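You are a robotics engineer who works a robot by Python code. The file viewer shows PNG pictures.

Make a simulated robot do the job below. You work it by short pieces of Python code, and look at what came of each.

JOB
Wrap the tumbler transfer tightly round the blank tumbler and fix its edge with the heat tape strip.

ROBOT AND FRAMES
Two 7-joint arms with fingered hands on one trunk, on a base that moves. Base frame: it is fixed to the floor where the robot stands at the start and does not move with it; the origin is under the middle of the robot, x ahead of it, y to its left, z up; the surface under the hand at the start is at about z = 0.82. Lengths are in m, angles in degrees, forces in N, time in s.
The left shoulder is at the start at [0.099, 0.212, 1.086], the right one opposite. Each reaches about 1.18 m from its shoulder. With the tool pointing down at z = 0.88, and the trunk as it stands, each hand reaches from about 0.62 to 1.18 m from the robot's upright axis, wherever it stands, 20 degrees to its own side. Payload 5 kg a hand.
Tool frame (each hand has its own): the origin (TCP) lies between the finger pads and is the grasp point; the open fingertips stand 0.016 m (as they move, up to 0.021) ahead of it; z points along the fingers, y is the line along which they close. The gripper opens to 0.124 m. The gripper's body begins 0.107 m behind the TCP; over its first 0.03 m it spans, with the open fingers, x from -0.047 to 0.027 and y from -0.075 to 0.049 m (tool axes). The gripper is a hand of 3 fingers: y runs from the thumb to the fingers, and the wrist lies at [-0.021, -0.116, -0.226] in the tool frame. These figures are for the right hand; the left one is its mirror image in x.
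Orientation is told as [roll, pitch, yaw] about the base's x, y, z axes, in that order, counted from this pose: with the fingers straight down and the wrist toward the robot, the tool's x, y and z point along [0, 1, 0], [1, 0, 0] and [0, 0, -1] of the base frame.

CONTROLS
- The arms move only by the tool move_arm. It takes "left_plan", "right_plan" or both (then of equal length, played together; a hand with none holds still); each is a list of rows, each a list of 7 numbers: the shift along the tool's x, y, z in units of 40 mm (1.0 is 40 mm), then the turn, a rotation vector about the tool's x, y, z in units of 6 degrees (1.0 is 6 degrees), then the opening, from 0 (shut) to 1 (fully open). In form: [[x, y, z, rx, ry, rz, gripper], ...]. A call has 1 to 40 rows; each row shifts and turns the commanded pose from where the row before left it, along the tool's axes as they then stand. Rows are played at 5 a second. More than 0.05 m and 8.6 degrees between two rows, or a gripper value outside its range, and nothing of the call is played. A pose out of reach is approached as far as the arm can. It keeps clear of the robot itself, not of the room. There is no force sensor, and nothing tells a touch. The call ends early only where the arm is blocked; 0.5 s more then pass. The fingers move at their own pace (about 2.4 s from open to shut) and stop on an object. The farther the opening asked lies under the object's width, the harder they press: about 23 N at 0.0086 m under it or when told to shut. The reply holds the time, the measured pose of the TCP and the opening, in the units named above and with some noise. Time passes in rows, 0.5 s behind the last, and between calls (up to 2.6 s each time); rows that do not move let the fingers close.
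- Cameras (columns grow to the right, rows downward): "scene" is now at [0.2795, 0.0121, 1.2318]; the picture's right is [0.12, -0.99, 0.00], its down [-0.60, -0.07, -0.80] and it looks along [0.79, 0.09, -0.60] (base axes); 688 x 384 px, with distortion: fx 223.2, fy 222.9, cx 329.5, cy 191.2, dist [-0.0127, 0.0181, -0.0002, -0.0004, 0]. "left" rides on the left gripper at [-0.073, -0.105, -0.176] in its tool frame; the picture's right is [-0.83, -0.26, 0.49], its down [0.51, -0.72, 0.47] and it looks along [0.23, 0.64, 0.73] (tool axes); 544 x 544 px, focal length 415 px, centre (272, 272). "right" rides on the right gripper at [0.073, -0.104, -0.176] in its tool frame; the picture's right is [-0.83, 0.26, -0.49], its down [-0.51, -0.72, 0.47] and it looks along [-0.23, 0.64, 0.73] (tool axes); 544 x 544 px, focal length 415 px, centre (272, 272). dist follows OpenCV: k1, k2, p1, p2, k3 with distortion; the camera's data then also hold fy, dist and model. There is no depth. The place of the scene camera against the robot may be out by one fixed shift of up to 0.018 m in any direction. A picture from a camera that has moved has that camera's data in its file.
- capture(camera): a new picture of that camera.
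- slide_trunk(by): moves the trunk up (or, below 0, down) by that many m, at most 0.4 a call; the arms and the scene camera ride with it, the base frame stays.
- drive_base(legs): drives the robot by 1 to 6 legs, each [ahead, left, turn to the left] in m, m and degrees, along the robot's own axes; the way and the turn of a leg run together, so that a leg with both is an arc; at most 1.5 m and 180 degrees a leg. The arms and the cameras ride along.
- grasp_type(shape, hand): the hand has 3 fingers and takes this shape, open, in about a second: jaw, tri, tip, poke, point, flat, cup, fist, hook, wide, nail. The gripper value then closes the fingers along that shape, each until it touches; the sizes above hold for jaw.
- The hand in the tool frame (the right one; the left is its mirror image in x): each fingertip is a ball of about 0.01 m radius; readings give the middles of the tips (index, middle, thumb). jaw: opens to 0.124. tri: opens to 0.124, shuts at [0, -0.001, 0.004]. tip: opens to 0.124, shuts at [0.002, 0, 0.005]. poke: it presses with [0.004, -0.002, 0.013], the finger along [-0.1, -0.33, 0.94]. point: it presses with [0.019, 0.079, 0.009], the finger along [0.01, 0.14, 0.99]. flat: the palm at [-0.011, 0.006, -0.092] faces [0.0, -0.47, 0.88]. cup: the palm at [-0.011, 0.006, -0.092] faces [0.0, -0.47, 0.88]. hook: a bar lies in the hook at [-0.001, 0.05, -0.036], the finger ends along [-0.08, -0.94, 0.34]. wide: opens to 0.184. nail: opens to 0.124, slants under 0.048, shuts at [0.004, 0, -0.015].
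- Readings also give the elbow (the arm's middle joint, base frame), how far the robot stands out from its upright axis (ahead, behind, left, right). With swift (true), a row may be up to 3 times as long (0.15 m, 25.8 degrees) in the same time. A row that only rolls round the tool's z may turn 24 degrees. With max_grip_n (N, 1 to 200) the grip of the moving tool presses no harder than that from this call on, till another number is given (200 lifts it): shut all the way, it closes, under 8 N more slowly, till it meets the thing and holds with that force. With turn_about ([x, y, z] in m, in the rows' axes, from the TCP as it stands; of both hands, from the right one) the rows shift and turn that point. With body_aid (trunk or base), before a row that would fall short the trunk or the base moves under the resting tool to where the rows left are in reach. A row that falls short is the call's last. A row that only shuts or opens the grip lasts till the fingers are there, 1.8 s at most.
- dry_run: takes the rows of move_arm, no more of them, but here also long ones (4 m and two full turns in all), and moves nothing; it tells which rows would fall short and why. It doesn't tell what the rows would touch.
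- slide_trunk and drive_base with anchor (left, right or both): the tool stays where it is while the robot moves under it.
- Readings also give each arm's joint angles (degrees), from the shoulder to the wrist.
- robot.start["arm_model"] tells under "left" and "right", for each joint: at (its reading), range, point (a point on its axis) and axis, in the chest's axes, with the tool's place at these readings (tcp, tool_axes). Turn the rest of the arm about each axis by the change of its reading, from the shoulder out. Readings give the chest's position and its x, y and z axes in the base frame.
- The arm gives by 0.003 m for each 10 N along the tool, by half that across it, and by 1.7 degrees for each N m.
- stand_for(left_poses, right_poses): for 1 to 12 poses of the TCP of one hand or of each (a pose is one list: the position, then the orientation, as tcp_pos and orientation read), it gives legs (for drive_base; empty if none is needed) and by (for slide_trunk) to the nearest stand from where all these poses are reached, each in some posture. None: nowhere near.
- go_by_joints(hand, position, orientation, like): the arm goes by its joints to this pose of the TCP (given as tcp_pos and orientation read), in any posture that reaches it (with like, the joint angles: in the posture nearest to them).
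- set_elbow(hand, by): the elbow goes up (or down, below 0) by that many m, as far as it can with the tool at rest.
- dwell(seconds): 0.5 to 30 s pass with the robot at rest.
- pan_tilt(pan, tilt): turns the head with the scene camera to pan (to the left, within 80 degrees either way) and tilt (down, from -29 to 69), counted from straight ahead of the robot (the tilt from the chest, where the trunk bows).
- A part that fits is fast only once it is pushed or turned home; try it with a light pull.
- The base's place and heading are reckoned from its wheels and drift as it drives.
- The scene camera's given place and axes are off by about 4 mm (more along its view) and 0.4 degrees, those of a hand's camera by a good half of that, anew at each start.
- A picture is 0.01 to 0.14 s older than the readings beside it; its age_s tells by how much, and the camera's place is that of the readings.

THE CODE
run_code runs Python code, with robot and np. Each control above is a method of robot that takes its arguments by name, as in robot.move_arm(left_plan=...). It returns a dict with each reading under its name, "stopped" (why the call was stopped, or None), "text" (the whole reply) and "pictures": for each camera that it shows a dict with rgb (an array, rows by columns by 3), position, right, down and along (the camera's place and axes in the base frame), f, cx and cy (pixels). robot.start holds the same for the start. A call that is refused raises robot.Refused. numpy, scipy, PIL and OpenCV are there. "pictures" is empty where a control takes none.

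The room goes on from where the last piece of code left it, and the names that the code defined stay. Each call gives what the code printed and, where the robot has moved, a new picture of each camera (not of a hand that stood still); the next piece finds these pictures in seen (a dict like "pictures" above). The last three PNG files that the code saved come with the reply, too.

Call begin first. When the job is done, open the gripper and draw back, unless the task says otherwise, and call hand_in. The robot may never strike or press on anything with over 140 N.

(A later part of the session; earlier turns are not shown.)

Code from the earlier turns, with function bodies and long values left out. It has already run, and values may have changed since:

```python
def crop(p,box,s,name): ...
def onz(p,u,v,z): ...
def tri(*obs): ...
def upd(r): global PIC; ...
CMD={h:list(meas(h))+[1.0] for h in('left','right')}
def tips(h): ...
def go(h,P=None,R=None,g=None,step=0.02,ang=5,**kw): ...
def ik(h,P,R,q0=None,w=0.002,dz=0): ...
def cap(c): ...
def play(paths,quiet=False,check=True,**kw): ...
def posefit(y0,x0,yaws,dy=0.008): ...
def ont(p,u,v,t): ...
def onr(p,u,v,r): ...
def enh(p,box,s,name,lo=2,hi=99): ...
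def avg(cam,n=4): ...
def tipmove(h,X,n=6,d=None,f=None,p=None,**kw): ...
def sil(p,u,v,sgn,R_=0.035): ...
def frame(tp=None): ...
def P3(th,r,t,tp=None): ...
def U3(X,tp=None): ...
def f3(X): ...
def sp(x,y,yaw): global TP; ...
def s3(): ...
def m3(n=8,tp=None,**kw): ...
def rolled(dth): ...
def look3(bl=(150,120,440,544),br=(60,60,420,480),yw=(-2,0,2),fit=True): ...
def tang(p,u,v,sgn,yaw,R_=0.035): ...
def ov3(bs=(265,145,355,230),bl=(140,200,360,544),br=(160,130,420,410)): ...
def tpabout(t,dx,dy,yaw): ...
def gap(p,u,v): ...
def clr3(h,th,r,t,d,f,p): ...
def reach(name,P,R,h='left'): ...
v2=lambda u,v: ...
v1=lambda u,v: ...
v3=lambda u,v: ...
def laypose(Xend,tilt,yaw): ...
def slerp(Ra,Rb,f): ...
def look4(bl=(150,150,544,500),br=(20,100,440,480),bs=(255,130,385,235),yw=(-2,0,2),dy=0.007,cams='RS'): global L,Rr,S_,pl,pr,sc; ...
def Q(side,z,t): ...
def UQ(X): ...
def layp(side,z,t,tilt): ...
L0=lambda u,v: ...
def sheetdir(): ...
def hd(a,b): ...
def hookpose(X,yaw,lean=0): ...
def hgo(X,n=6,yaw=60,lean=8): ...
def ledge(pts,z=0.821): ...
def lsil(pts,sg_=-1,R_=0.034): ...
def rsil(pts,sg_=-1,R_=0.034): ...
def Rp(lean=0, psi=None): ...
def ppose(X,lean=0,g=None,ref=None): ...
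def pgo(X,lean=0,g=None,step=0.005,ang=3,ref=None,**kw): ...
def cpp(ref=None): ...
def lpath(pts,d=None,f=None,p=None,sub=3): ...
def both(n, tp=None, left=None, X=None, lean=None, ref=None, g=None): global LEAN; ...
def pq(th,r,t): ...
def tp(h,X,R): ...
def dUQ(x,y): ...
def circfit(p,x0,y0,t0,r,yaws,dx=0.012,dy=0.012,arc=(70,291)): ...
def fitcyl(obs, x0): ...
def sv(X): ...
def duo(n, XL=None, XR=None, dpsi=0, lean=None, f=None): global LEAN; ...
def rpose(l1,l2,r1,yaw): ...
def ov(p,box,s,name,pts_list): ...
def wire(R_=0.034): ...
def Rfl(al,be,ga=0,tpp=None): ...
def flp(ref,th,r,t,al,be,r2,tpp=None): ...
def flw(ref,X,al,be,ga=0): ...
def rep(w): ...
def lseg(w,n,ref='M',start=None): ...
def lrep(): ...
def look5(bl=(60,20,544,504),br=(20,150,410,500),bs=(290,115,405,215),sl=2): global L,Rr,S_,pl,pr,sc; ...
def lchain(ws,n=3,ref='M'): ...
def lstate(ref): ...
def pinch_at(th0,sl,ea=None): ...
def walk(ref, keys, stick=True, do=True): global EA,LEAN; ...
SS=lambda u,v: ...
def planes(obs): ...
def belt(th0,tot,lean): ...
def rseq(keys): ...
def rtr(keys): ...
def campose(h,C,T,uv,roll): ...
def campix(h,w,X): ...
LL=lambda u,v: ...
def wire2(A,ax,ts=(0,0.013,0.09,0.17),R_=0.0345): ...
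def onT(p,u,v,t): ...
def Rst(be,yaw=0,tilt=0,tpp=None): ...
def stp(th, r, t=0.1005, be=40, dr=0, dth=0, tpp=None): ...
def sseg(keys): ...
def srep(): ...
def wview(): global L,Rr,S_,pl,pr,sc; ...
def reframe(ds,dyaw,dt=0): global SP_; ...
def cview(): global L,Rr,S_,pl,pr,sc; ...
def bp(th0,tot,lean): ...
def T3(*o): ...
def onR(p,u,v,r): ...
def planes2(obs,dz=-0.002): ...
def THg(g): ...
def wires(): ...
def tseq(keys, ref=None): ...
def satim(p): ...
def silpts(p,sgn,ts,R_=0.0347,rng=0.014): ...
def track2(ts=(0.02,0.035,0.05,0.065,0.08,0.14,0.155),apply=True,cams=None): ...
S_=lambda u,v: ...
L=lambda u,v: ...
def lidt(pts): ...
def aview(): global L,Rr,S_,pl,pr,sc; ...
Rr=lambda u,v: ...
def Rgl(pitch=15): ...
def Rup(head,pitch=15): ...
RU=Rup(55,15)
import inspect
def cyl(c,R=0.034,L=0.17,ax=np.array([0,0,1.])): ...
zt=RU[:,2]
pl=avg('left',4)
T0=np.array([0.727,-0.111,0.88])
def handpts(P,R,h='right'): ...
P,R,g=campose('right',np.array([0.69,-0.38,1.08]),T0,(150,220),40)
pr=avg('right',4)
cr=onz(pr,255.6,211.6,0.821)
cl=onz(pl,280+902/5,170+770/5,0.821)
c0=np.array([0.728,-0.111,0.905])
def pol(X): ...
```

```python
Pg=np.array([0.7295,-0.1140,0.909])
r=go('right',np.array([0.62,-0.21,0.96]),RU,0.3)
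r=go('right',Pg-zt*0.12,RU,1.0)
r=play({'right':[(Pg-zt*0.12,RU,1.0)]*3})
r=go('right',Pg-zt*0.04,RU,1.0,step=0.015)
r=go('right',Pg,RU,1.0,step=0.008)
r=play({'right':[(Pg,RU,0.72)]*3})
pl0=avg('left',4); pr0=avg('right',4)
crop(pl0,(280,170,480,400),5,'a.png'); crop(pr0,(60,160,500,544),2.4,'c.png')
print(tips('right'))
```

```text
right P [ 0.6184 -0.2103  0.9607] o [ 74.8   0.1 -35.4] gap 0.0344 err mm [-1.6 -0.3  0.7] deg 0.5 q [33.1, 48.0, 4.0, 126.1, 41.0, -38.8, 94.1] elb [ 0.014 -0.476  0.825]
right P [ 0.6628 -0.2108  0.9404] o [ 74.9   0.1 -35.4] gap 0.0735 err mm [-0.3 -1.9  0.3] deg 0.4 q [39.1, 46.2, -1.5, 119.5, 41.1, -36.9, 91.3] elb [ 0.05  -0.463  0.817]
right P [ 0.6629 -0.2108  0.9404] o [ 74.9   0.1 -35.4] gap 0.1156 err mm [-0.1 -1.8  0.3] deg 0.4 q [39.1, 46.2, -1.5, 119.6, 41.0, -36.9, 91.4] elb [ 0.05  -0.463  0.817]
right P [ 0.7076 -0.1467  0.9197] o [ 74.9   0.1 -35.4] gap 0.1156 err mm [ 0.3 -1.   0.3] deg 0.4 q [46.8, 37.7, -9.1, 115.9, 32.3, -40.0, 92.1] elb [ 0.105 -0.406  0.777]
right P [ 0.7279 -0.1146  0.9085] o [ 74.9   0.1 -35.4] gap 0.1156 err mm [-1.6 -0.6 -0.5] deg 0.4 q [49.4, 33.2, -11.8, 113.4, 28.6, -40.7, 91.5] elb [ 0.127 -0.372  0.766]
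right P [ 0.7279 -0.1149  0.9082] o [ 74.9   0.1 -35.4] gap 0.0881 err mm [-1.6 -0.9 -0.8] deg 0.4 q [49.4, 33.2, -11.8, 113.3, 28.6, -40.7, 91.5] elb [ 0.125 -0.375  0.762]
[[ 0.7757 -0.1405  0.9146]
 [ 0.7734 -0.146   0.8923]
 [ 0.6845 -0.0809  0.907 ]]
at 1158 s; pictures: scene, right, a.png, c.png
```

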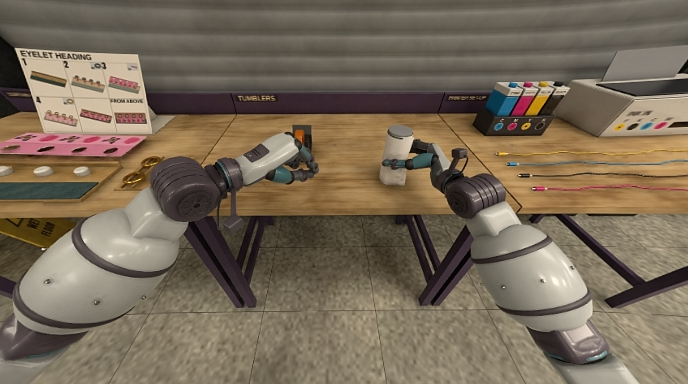

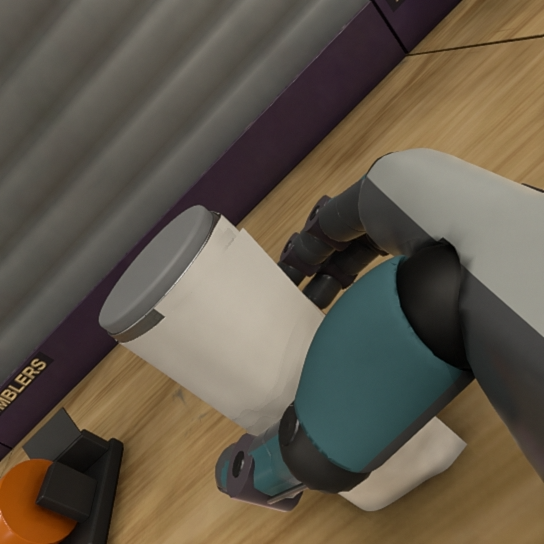

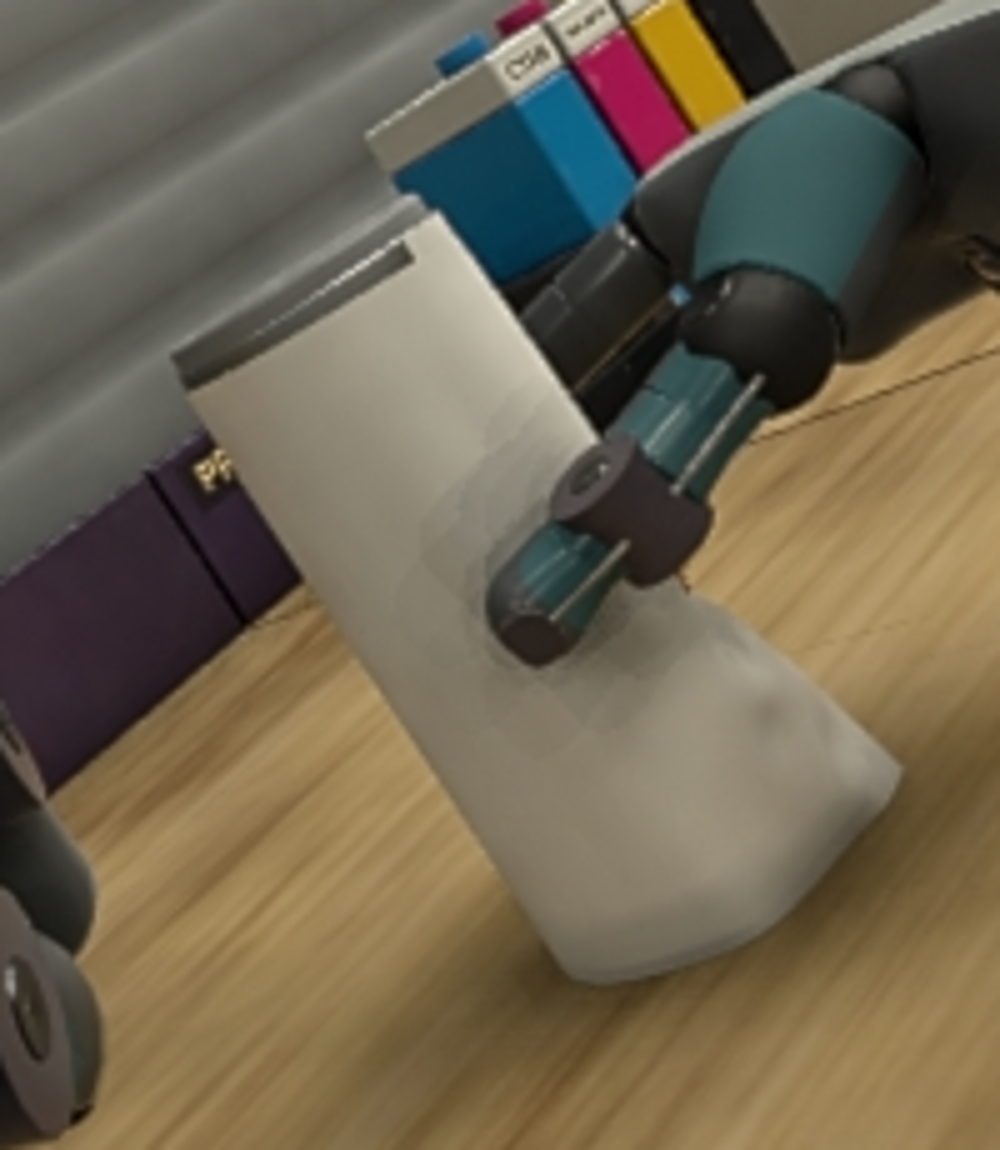

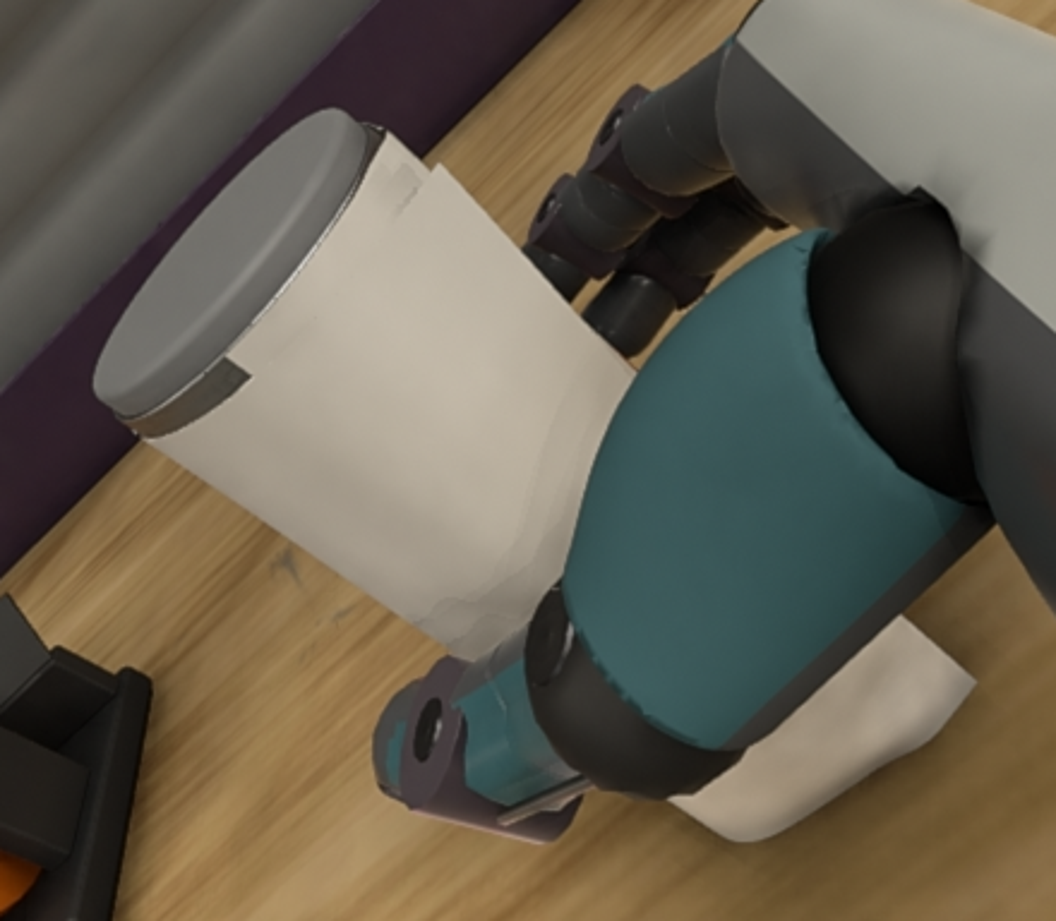

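```python
r=play({'right':[(Pg,RU,0.60)]*2},max_grip_n=2)
r=play({'right':[(Pg,RU,0.45)]*4},max_grip_n=2)
pl1=avg('left',4)
r=go('right',Pg+np.array([0,0,0.004]),RU,0.45,step=0.001)
pl2=avg('left',4); pr2=avg('right',4)
crop(pl1,(280,170,480,400),5,'a.png');crop(pl2,(280,170,480,400),5,'b.png'); crop(pr2,(60,160,500,544),2.4,'c.png')
```

```text
right P [ 0.728  -0.115   0.9083] o [ 74.9   0.1 -35.4] gap 0.0742 err mm [-1.5 -1.  -0.7] deg 0.4 q [49.4, 33.2, -11.8, 113.3, 28.6, -40.7, 91.5] elb [ 0.125 -0.375  0.762]
right P [ 0.7278 -0.1148  0.9082] o [ 74.9   0.2 -35.4] gap 0.0662 err mm [-1.7 -0.8 -0.8] deg 0.5 q [49.4, 33.2, -11.8, 113.3, 28.6, -40.7, 91.5] elb [ 0.128 -0.373  0.765]
right P [ 0.7292 -0.1159  0.9128] o [ 74.9   0.2 -35.4] gap 0.0662 err mm [-0.3 -1.9 -0.2] deg 0.5 q [49.7, 33.2, -11.7, 113.5, 28.7, -41.2, 91.6] elb [ 0.131 -0.375  0.764]
at 1161 s; pictures: scene, right, a.png, b.png, c.png
```

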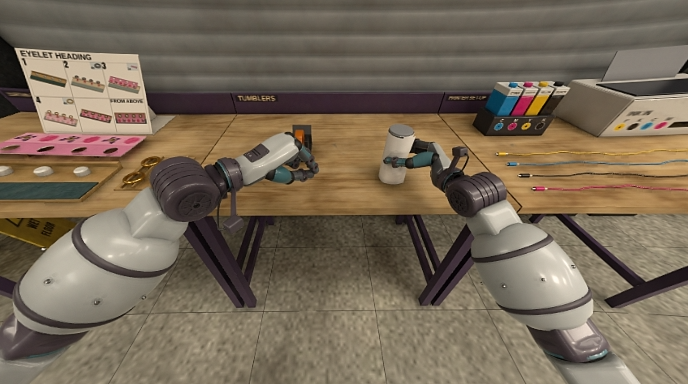

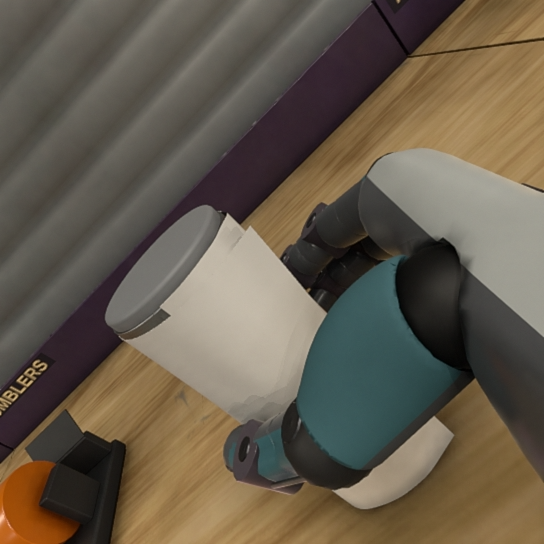

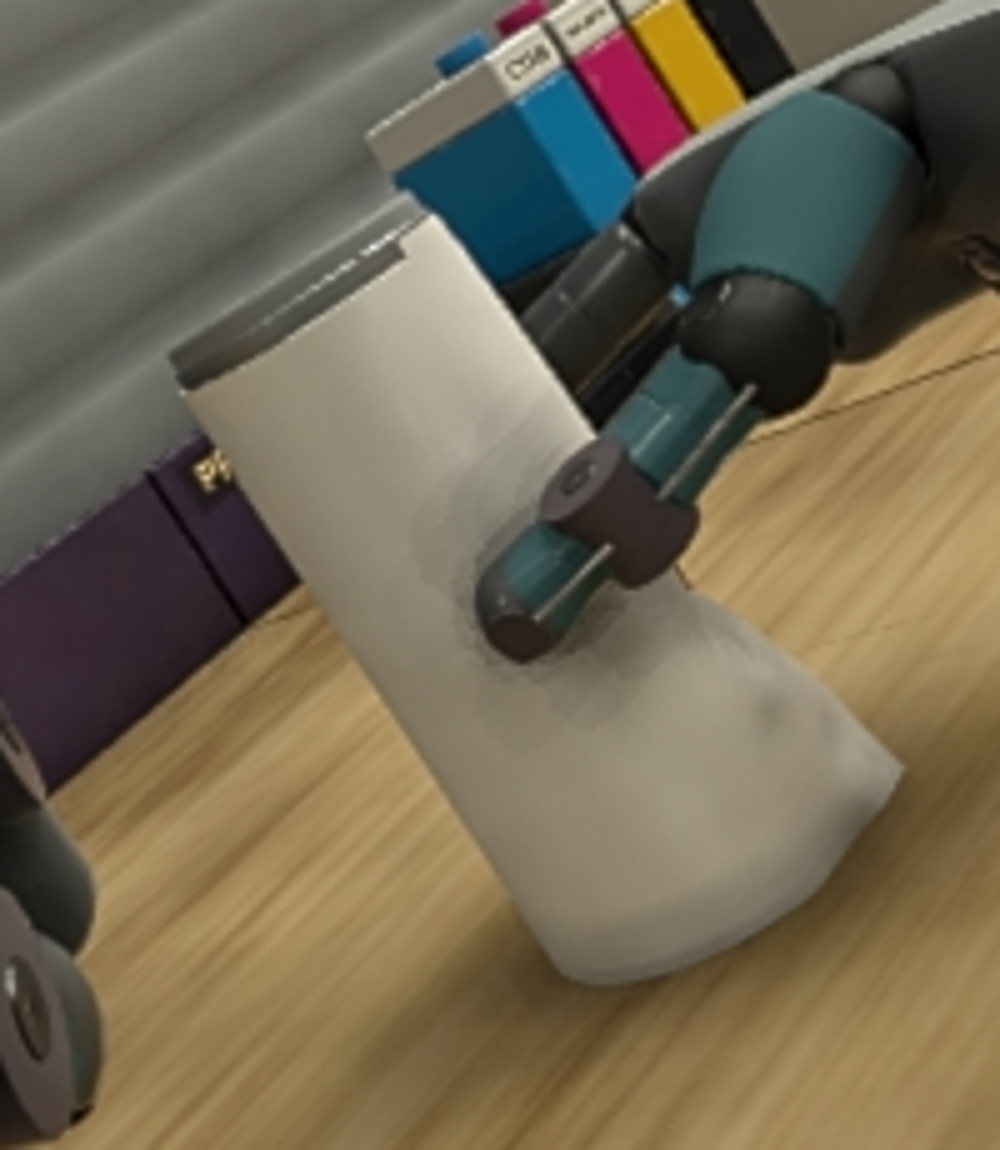

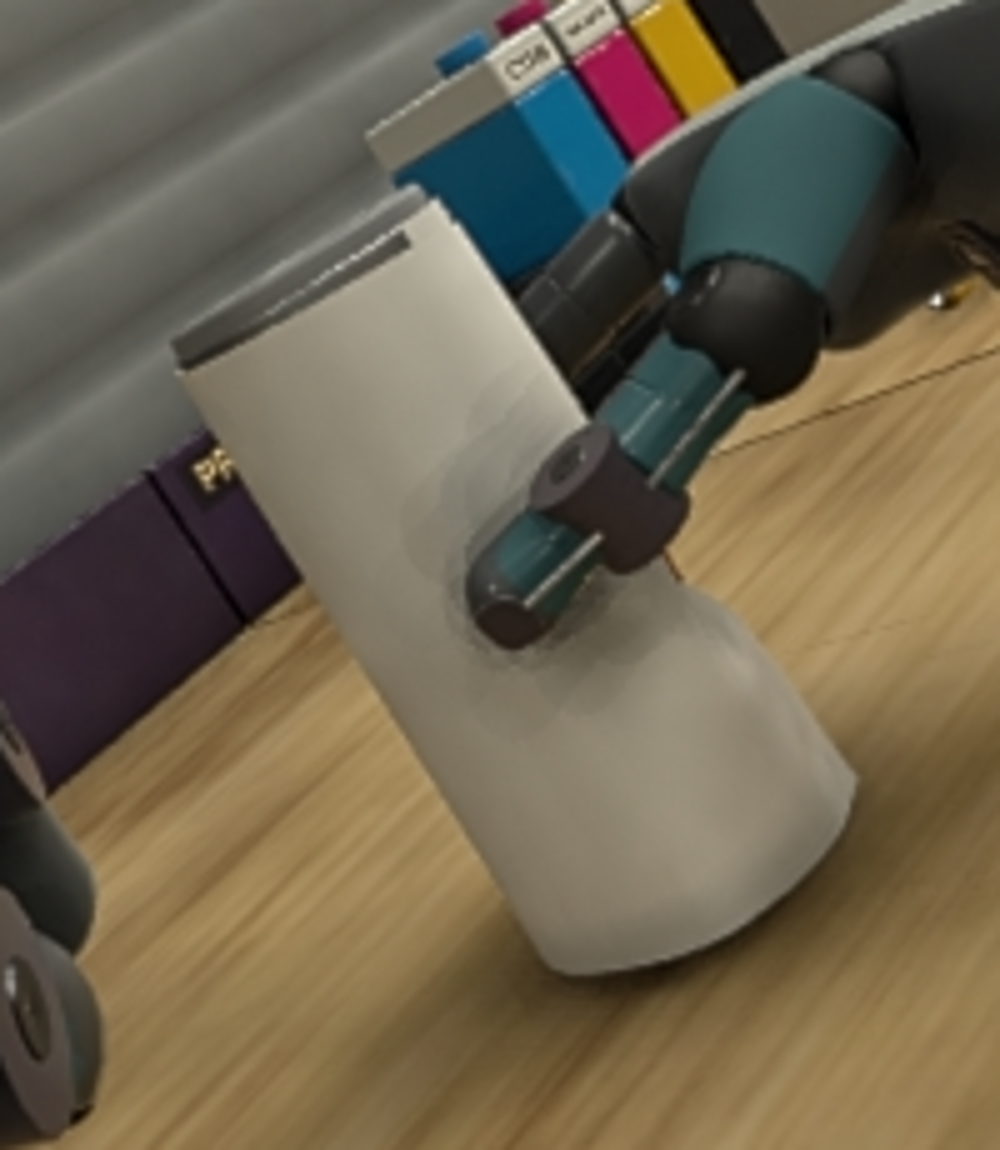

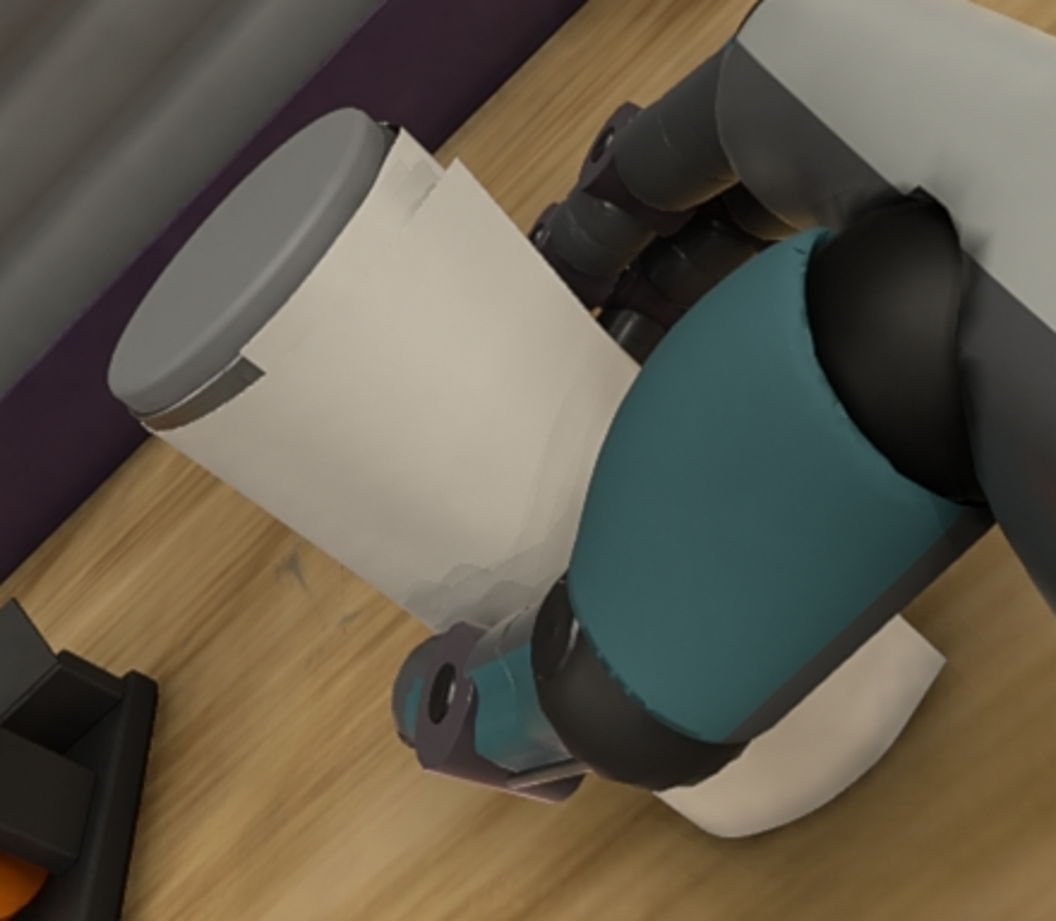

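```python
Pq=CMD['right'][0].copy()
r=play({'right':[(Pq,RU,0.45)]*8},max_grip_n=1)
pl3=avg('left',4); pr3=avg('right',4)
crop(pl3,(280,170,480,400),5,'b.png'); crop(pr3,(60,160,500,544),2.4,'c.png')
```

```text
right P [ 0.7292 -0.1159  0.9128] o [ 74.9   0.2 -35.4] gap 0.066 err mm [-0.3 -1.9 -0.2] deg 0.5 q [49.7, 33.2, -11.7, 113.5, 28.7, -41.2, 91.6] elb [ 0.131 -0.375  0.764]
at 1163 s; pictures: scene, b.png, c.png
```

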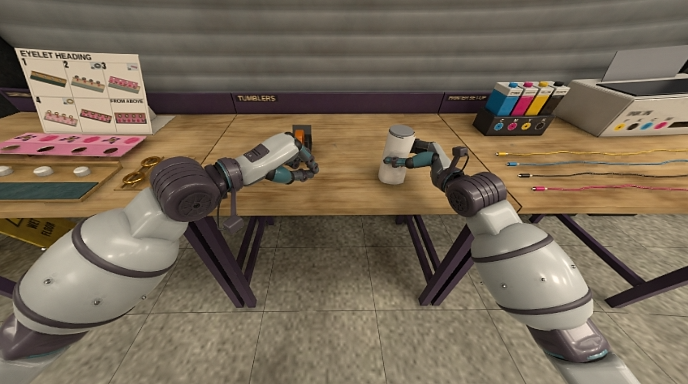

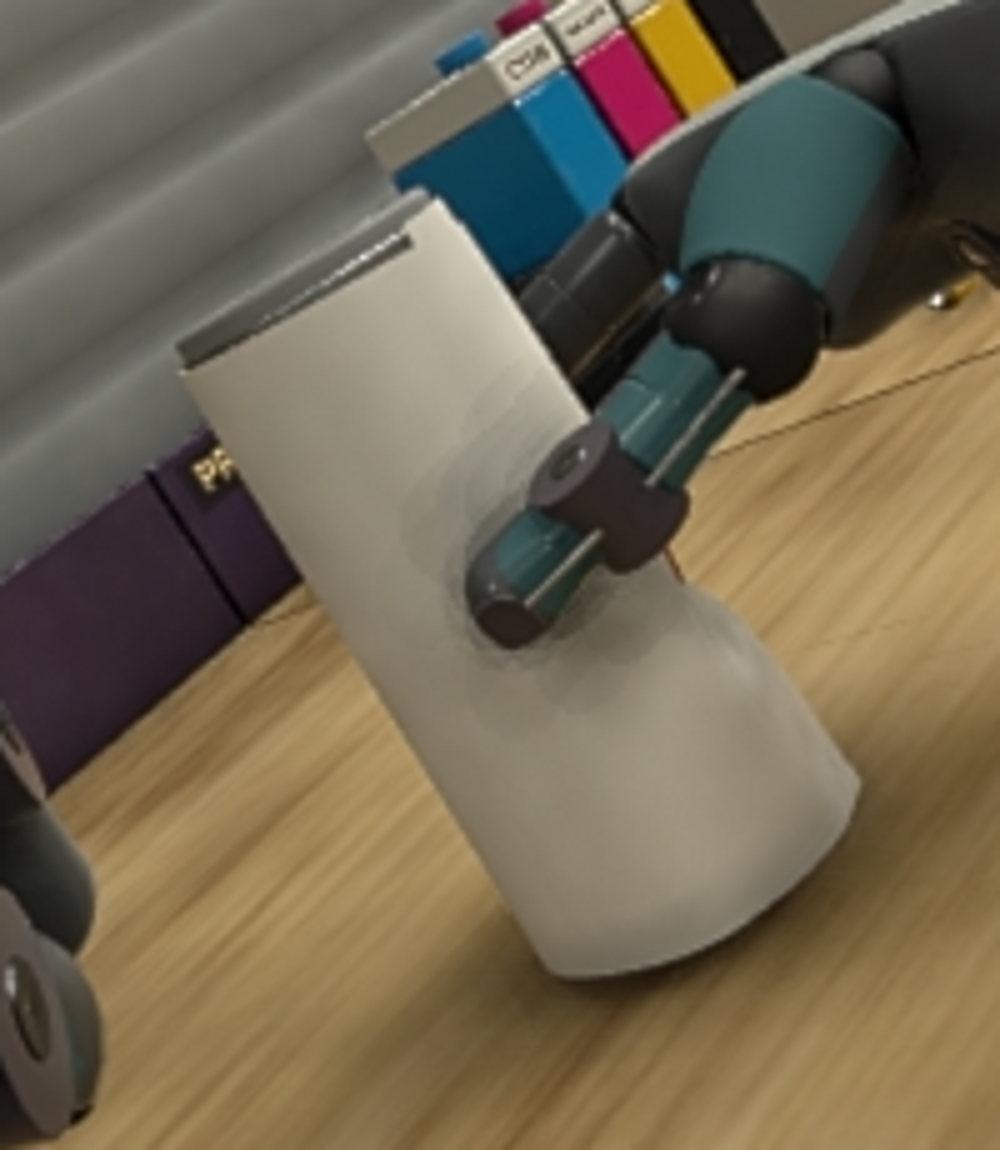

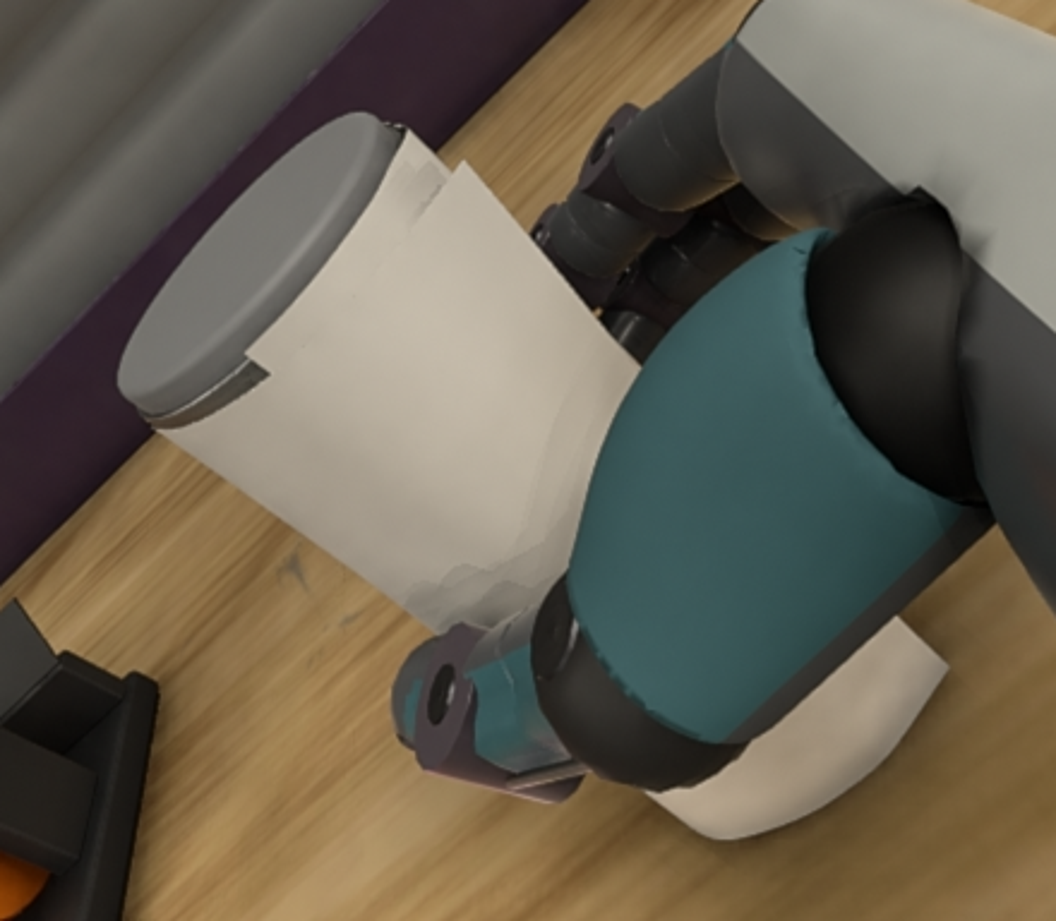

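```python
for g in (0.53,0.56,0.60,0.66,0.75):
    r=play({'right':[(Pq,RU,g)]*2},quiet=True)
r=play({'right':[(Pq,RU,0.85)]*3})
pl3=avg('left',4); pr3=avg('right',4)
crop(pl3,(280,170,480,400),5,'b.png'); crop(pr3,(60,160,500,544),2.4,'c.png')
```

```text
right P [ 0.7291 -0.1159  0.9133] o [ 74.9   0.1 -35.4] gap 0.105 err mm [-0.4 -1.9  0.3] deg 0.4 q [49.8, 33.2, -11.7, 113.5, 28.7, -41.2, 91.6] elb [ 0.131 -0.375  0.764]
at 1168 s; pictures: scene, right, b.png, c.png
```

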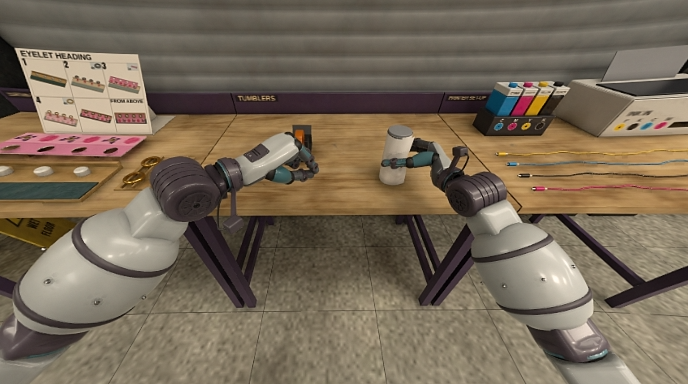

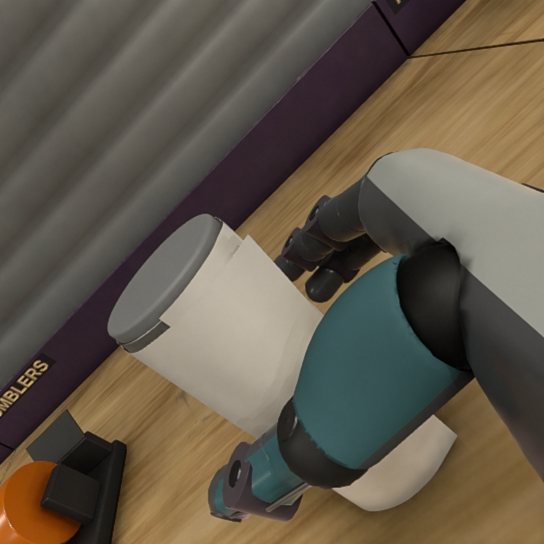

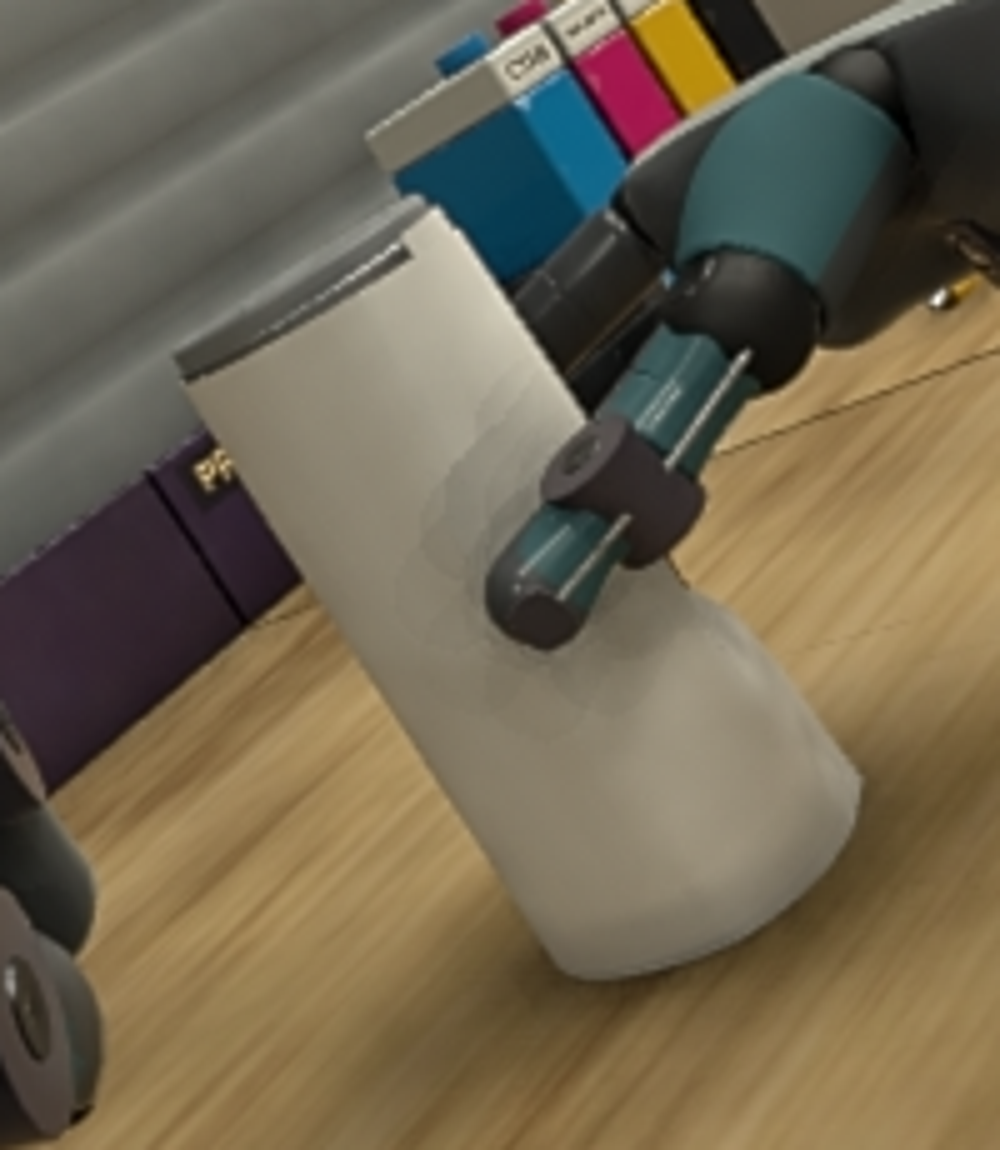

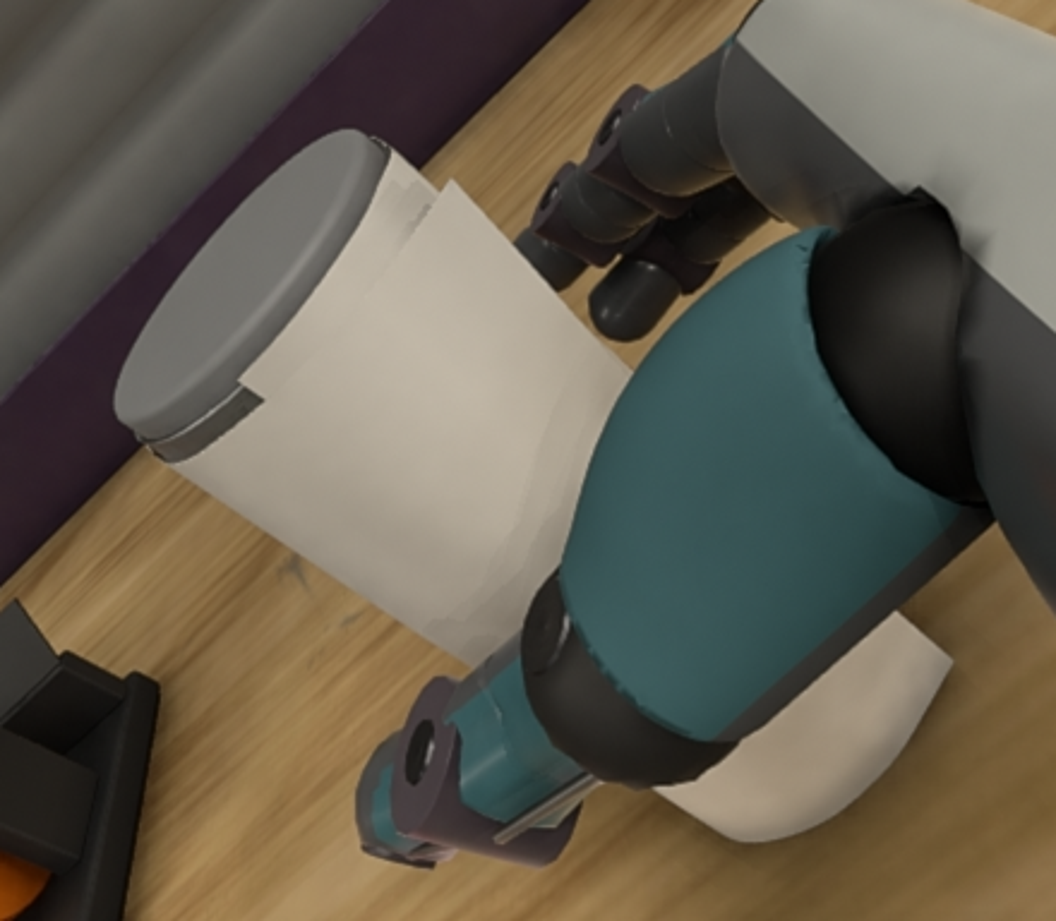

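```python
r=play({'right':[(Pq,RU,1.0)]*2},quiet=True,max_grip_n=14)
r=go('right',Pq-zt*0.12,RU,1.0,step=0.012)
r=go('right',np.array([0.62,-0.21,0.96]),RU,0.3)
PV,RV,_=campose('right',np.array([0.69,-0.38,1.08]),T0,(170,200),40)
r=go('right',PV,RV,0.3)
pr=avg('right',4); pl=avg('left',4)
crop(pr,(0,60,340,400),3.2,'c.png'); crop(pl,(280,170,480,400),5,'b.png')
```

```text
right P [ 0.6609 -0.2101  0.9443] o [ 74.9   0.1 -35.4] gap 0.1172 err mm [-2.1 -1.1  0.2] deg 0.4 q [39.1, 46.5, -1.4, 120.0, 40.9, -37.2, 91.9] elb [ 0.051 -0.466  0.816]
right P [ 0.6181 -0.2116  0.9612] o [ 75.    0.1 -35.6] gap 0.0738 err mm [-1.9 -1.6  1.2] deg 0.6 q [33.1, 47.8, 4.3, 126.1, 41.2, -39.0, 93.8] elb [ 0.016 -0.473  0.824]
right P [ 0.6169 -0.2152  0.96  ] o [91.8 68.6 15.6] gap 0.039 err mm [-0.6 -0.3  0.8] deg 0.3 q [70.9, 52.8, -19.9, 87.7, 113.3, -91.8, 86.7] elb [ 0.191 -0.492  0.923]
at 1176 s; pictures: scene, right, c.png, b.png
```

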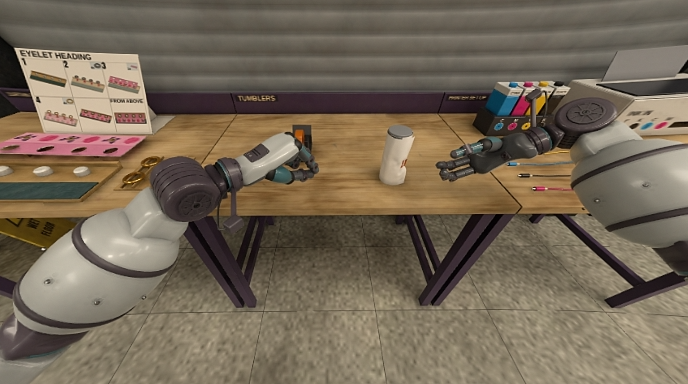

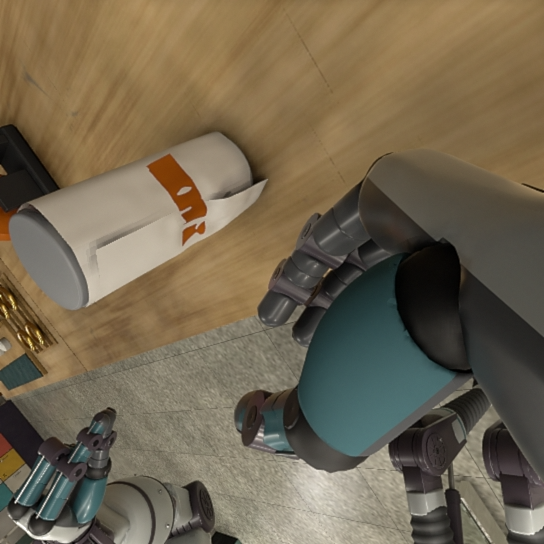

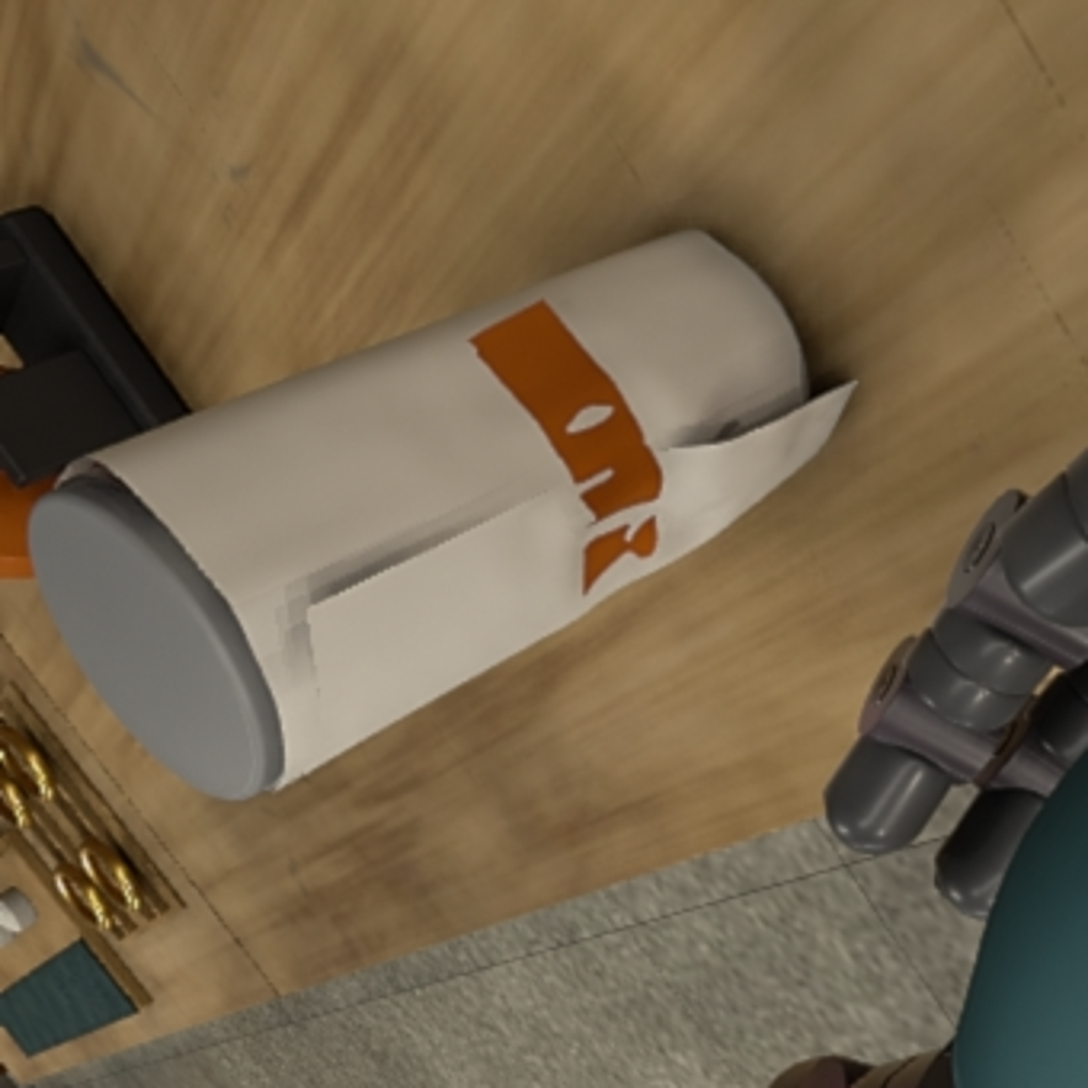

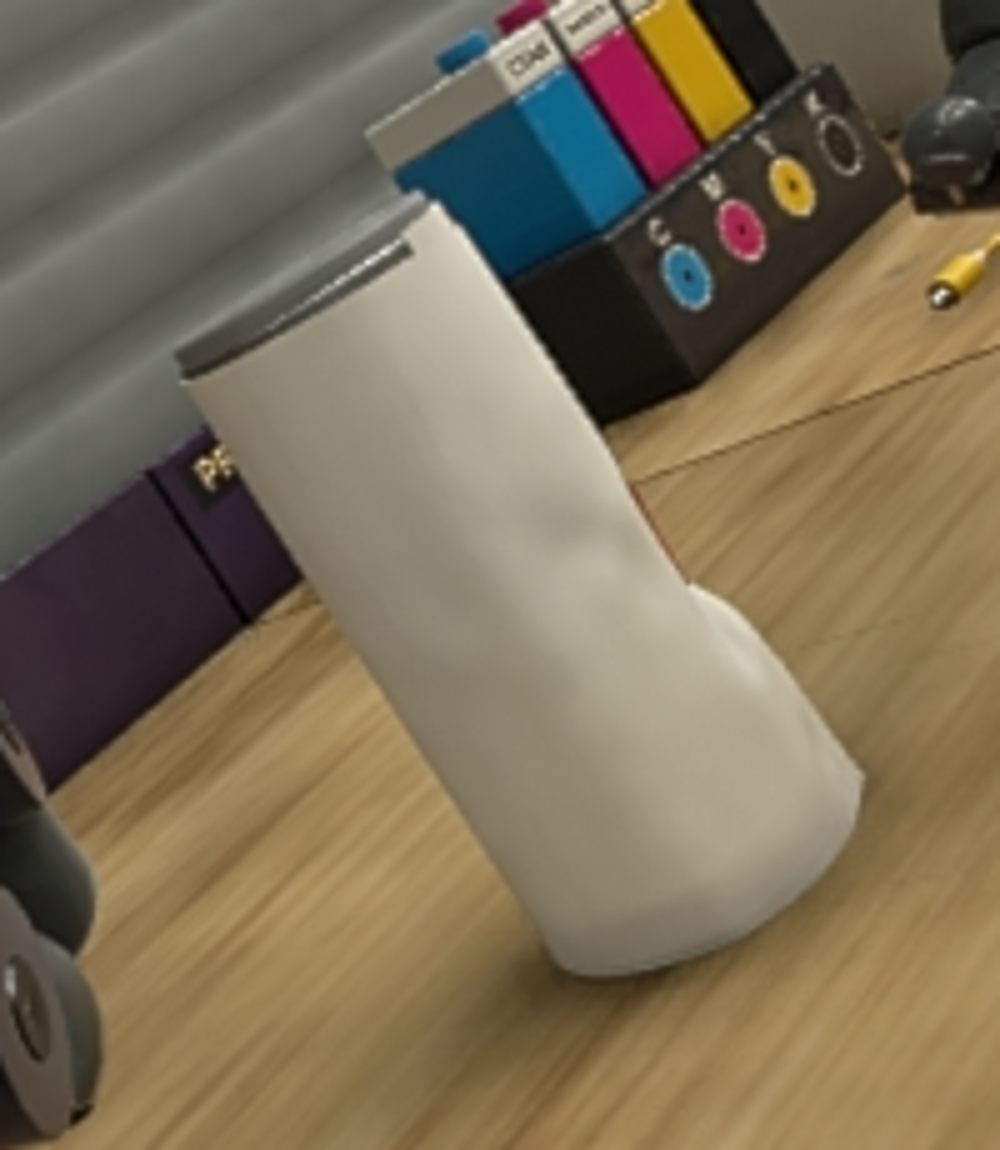

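```python
seq=[]
for i in range(6):
    upd(robot.dwell(seconds=0.6))
    seq.append((cap('right'),cap('left')))
from PIL import Image
ims=[np.array(Image.fromarray(s[0]['rgb']).crop((0,110,290,330)).resize((580,440),Image.BICUBIC)) for s in seq]
Image.fromarray(np.vstack([np.hstack(ims[:2]),np.hstack(ims[2:4]),np.hstack(ims[4:])])).save('a.png')
import cv2
def shift(a,b,box):
    A=cv2.cvtColor(a['rgb'],cv2.COLOR_RGB2GRAY)[box[1]:box[3],box[0]:box[2]].astype(np.float32)
    B=cv2.cvtColor(b['rgb'],cv2.COLOR_RGB2GRAY)[box[1]:box[3],box[0]:box[2]].astype(np.float32)
    return np.round(cv2.phaseCorrelate(A,B)[0],2)
for s in seq: print(shift(seq[0][0],s[0],(30,200,130,310)), shift(seq[0][0],s[0],(140,150,220,250)))
print(tri((pr,857/3.2,60+381/3.2),(pl,280+865/5,170+778/5)))
```

```text
[0. 0.] [0. 0.]
[ 0.23 -0.14] [ 0.18 -0.08]
[ 0.09 -0.06] [ 0.06 -0.05]
[ 0.11 -0.02] [ 0.08 -0.05]
[ 0.09 -0.07] [ 0.12 -0.04]
[ 0.1  -0.06] [ 0.14 -0.06]
(array([ 0.6979, -0.1546,  0.8205]), [0.0005, 0.0005])
at 1180 s; pictures: scene, a.png
```

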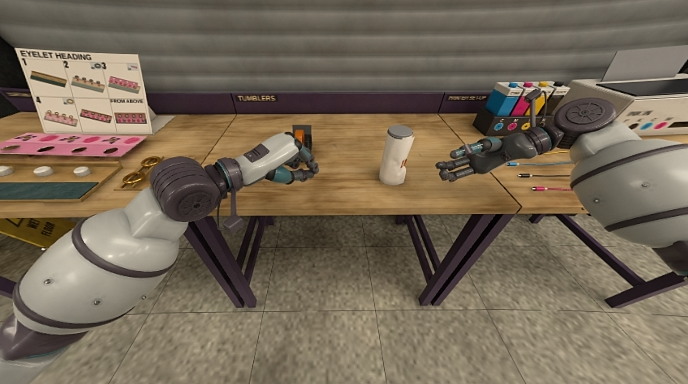

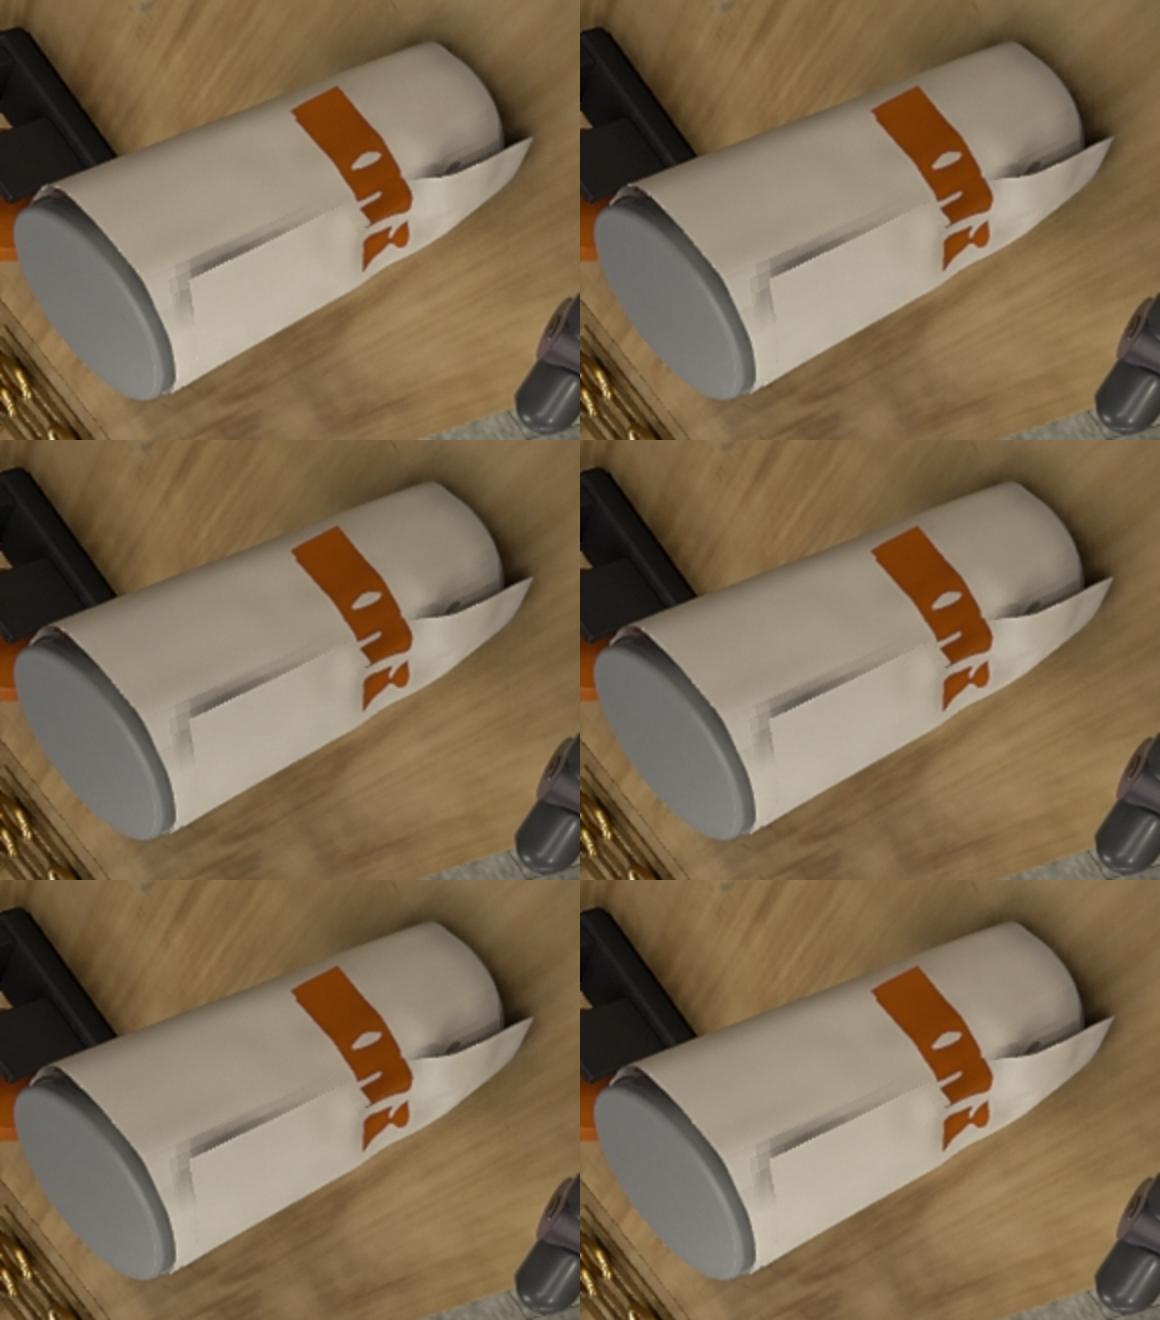

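```python
pr=avg('right',4); pl=avg('left',4); ps=avg('scene',4)
for nm,cc in (('c',np.array([0.727,-0.114,0.905])),):
    ov(pr,(0,90,300,340),3.6,'c.png',cyl(cc,R=0.0335))
    ov(pl,(280,170,480,400),5,'b.png',cyl(cc,R=0.0335))
    ov(ps,(360,110,440,200),10,'a.png',cyl(cc,R=0.0335))
```

```text
at 1180 s; pictures: c.png, b.png, a.png
```

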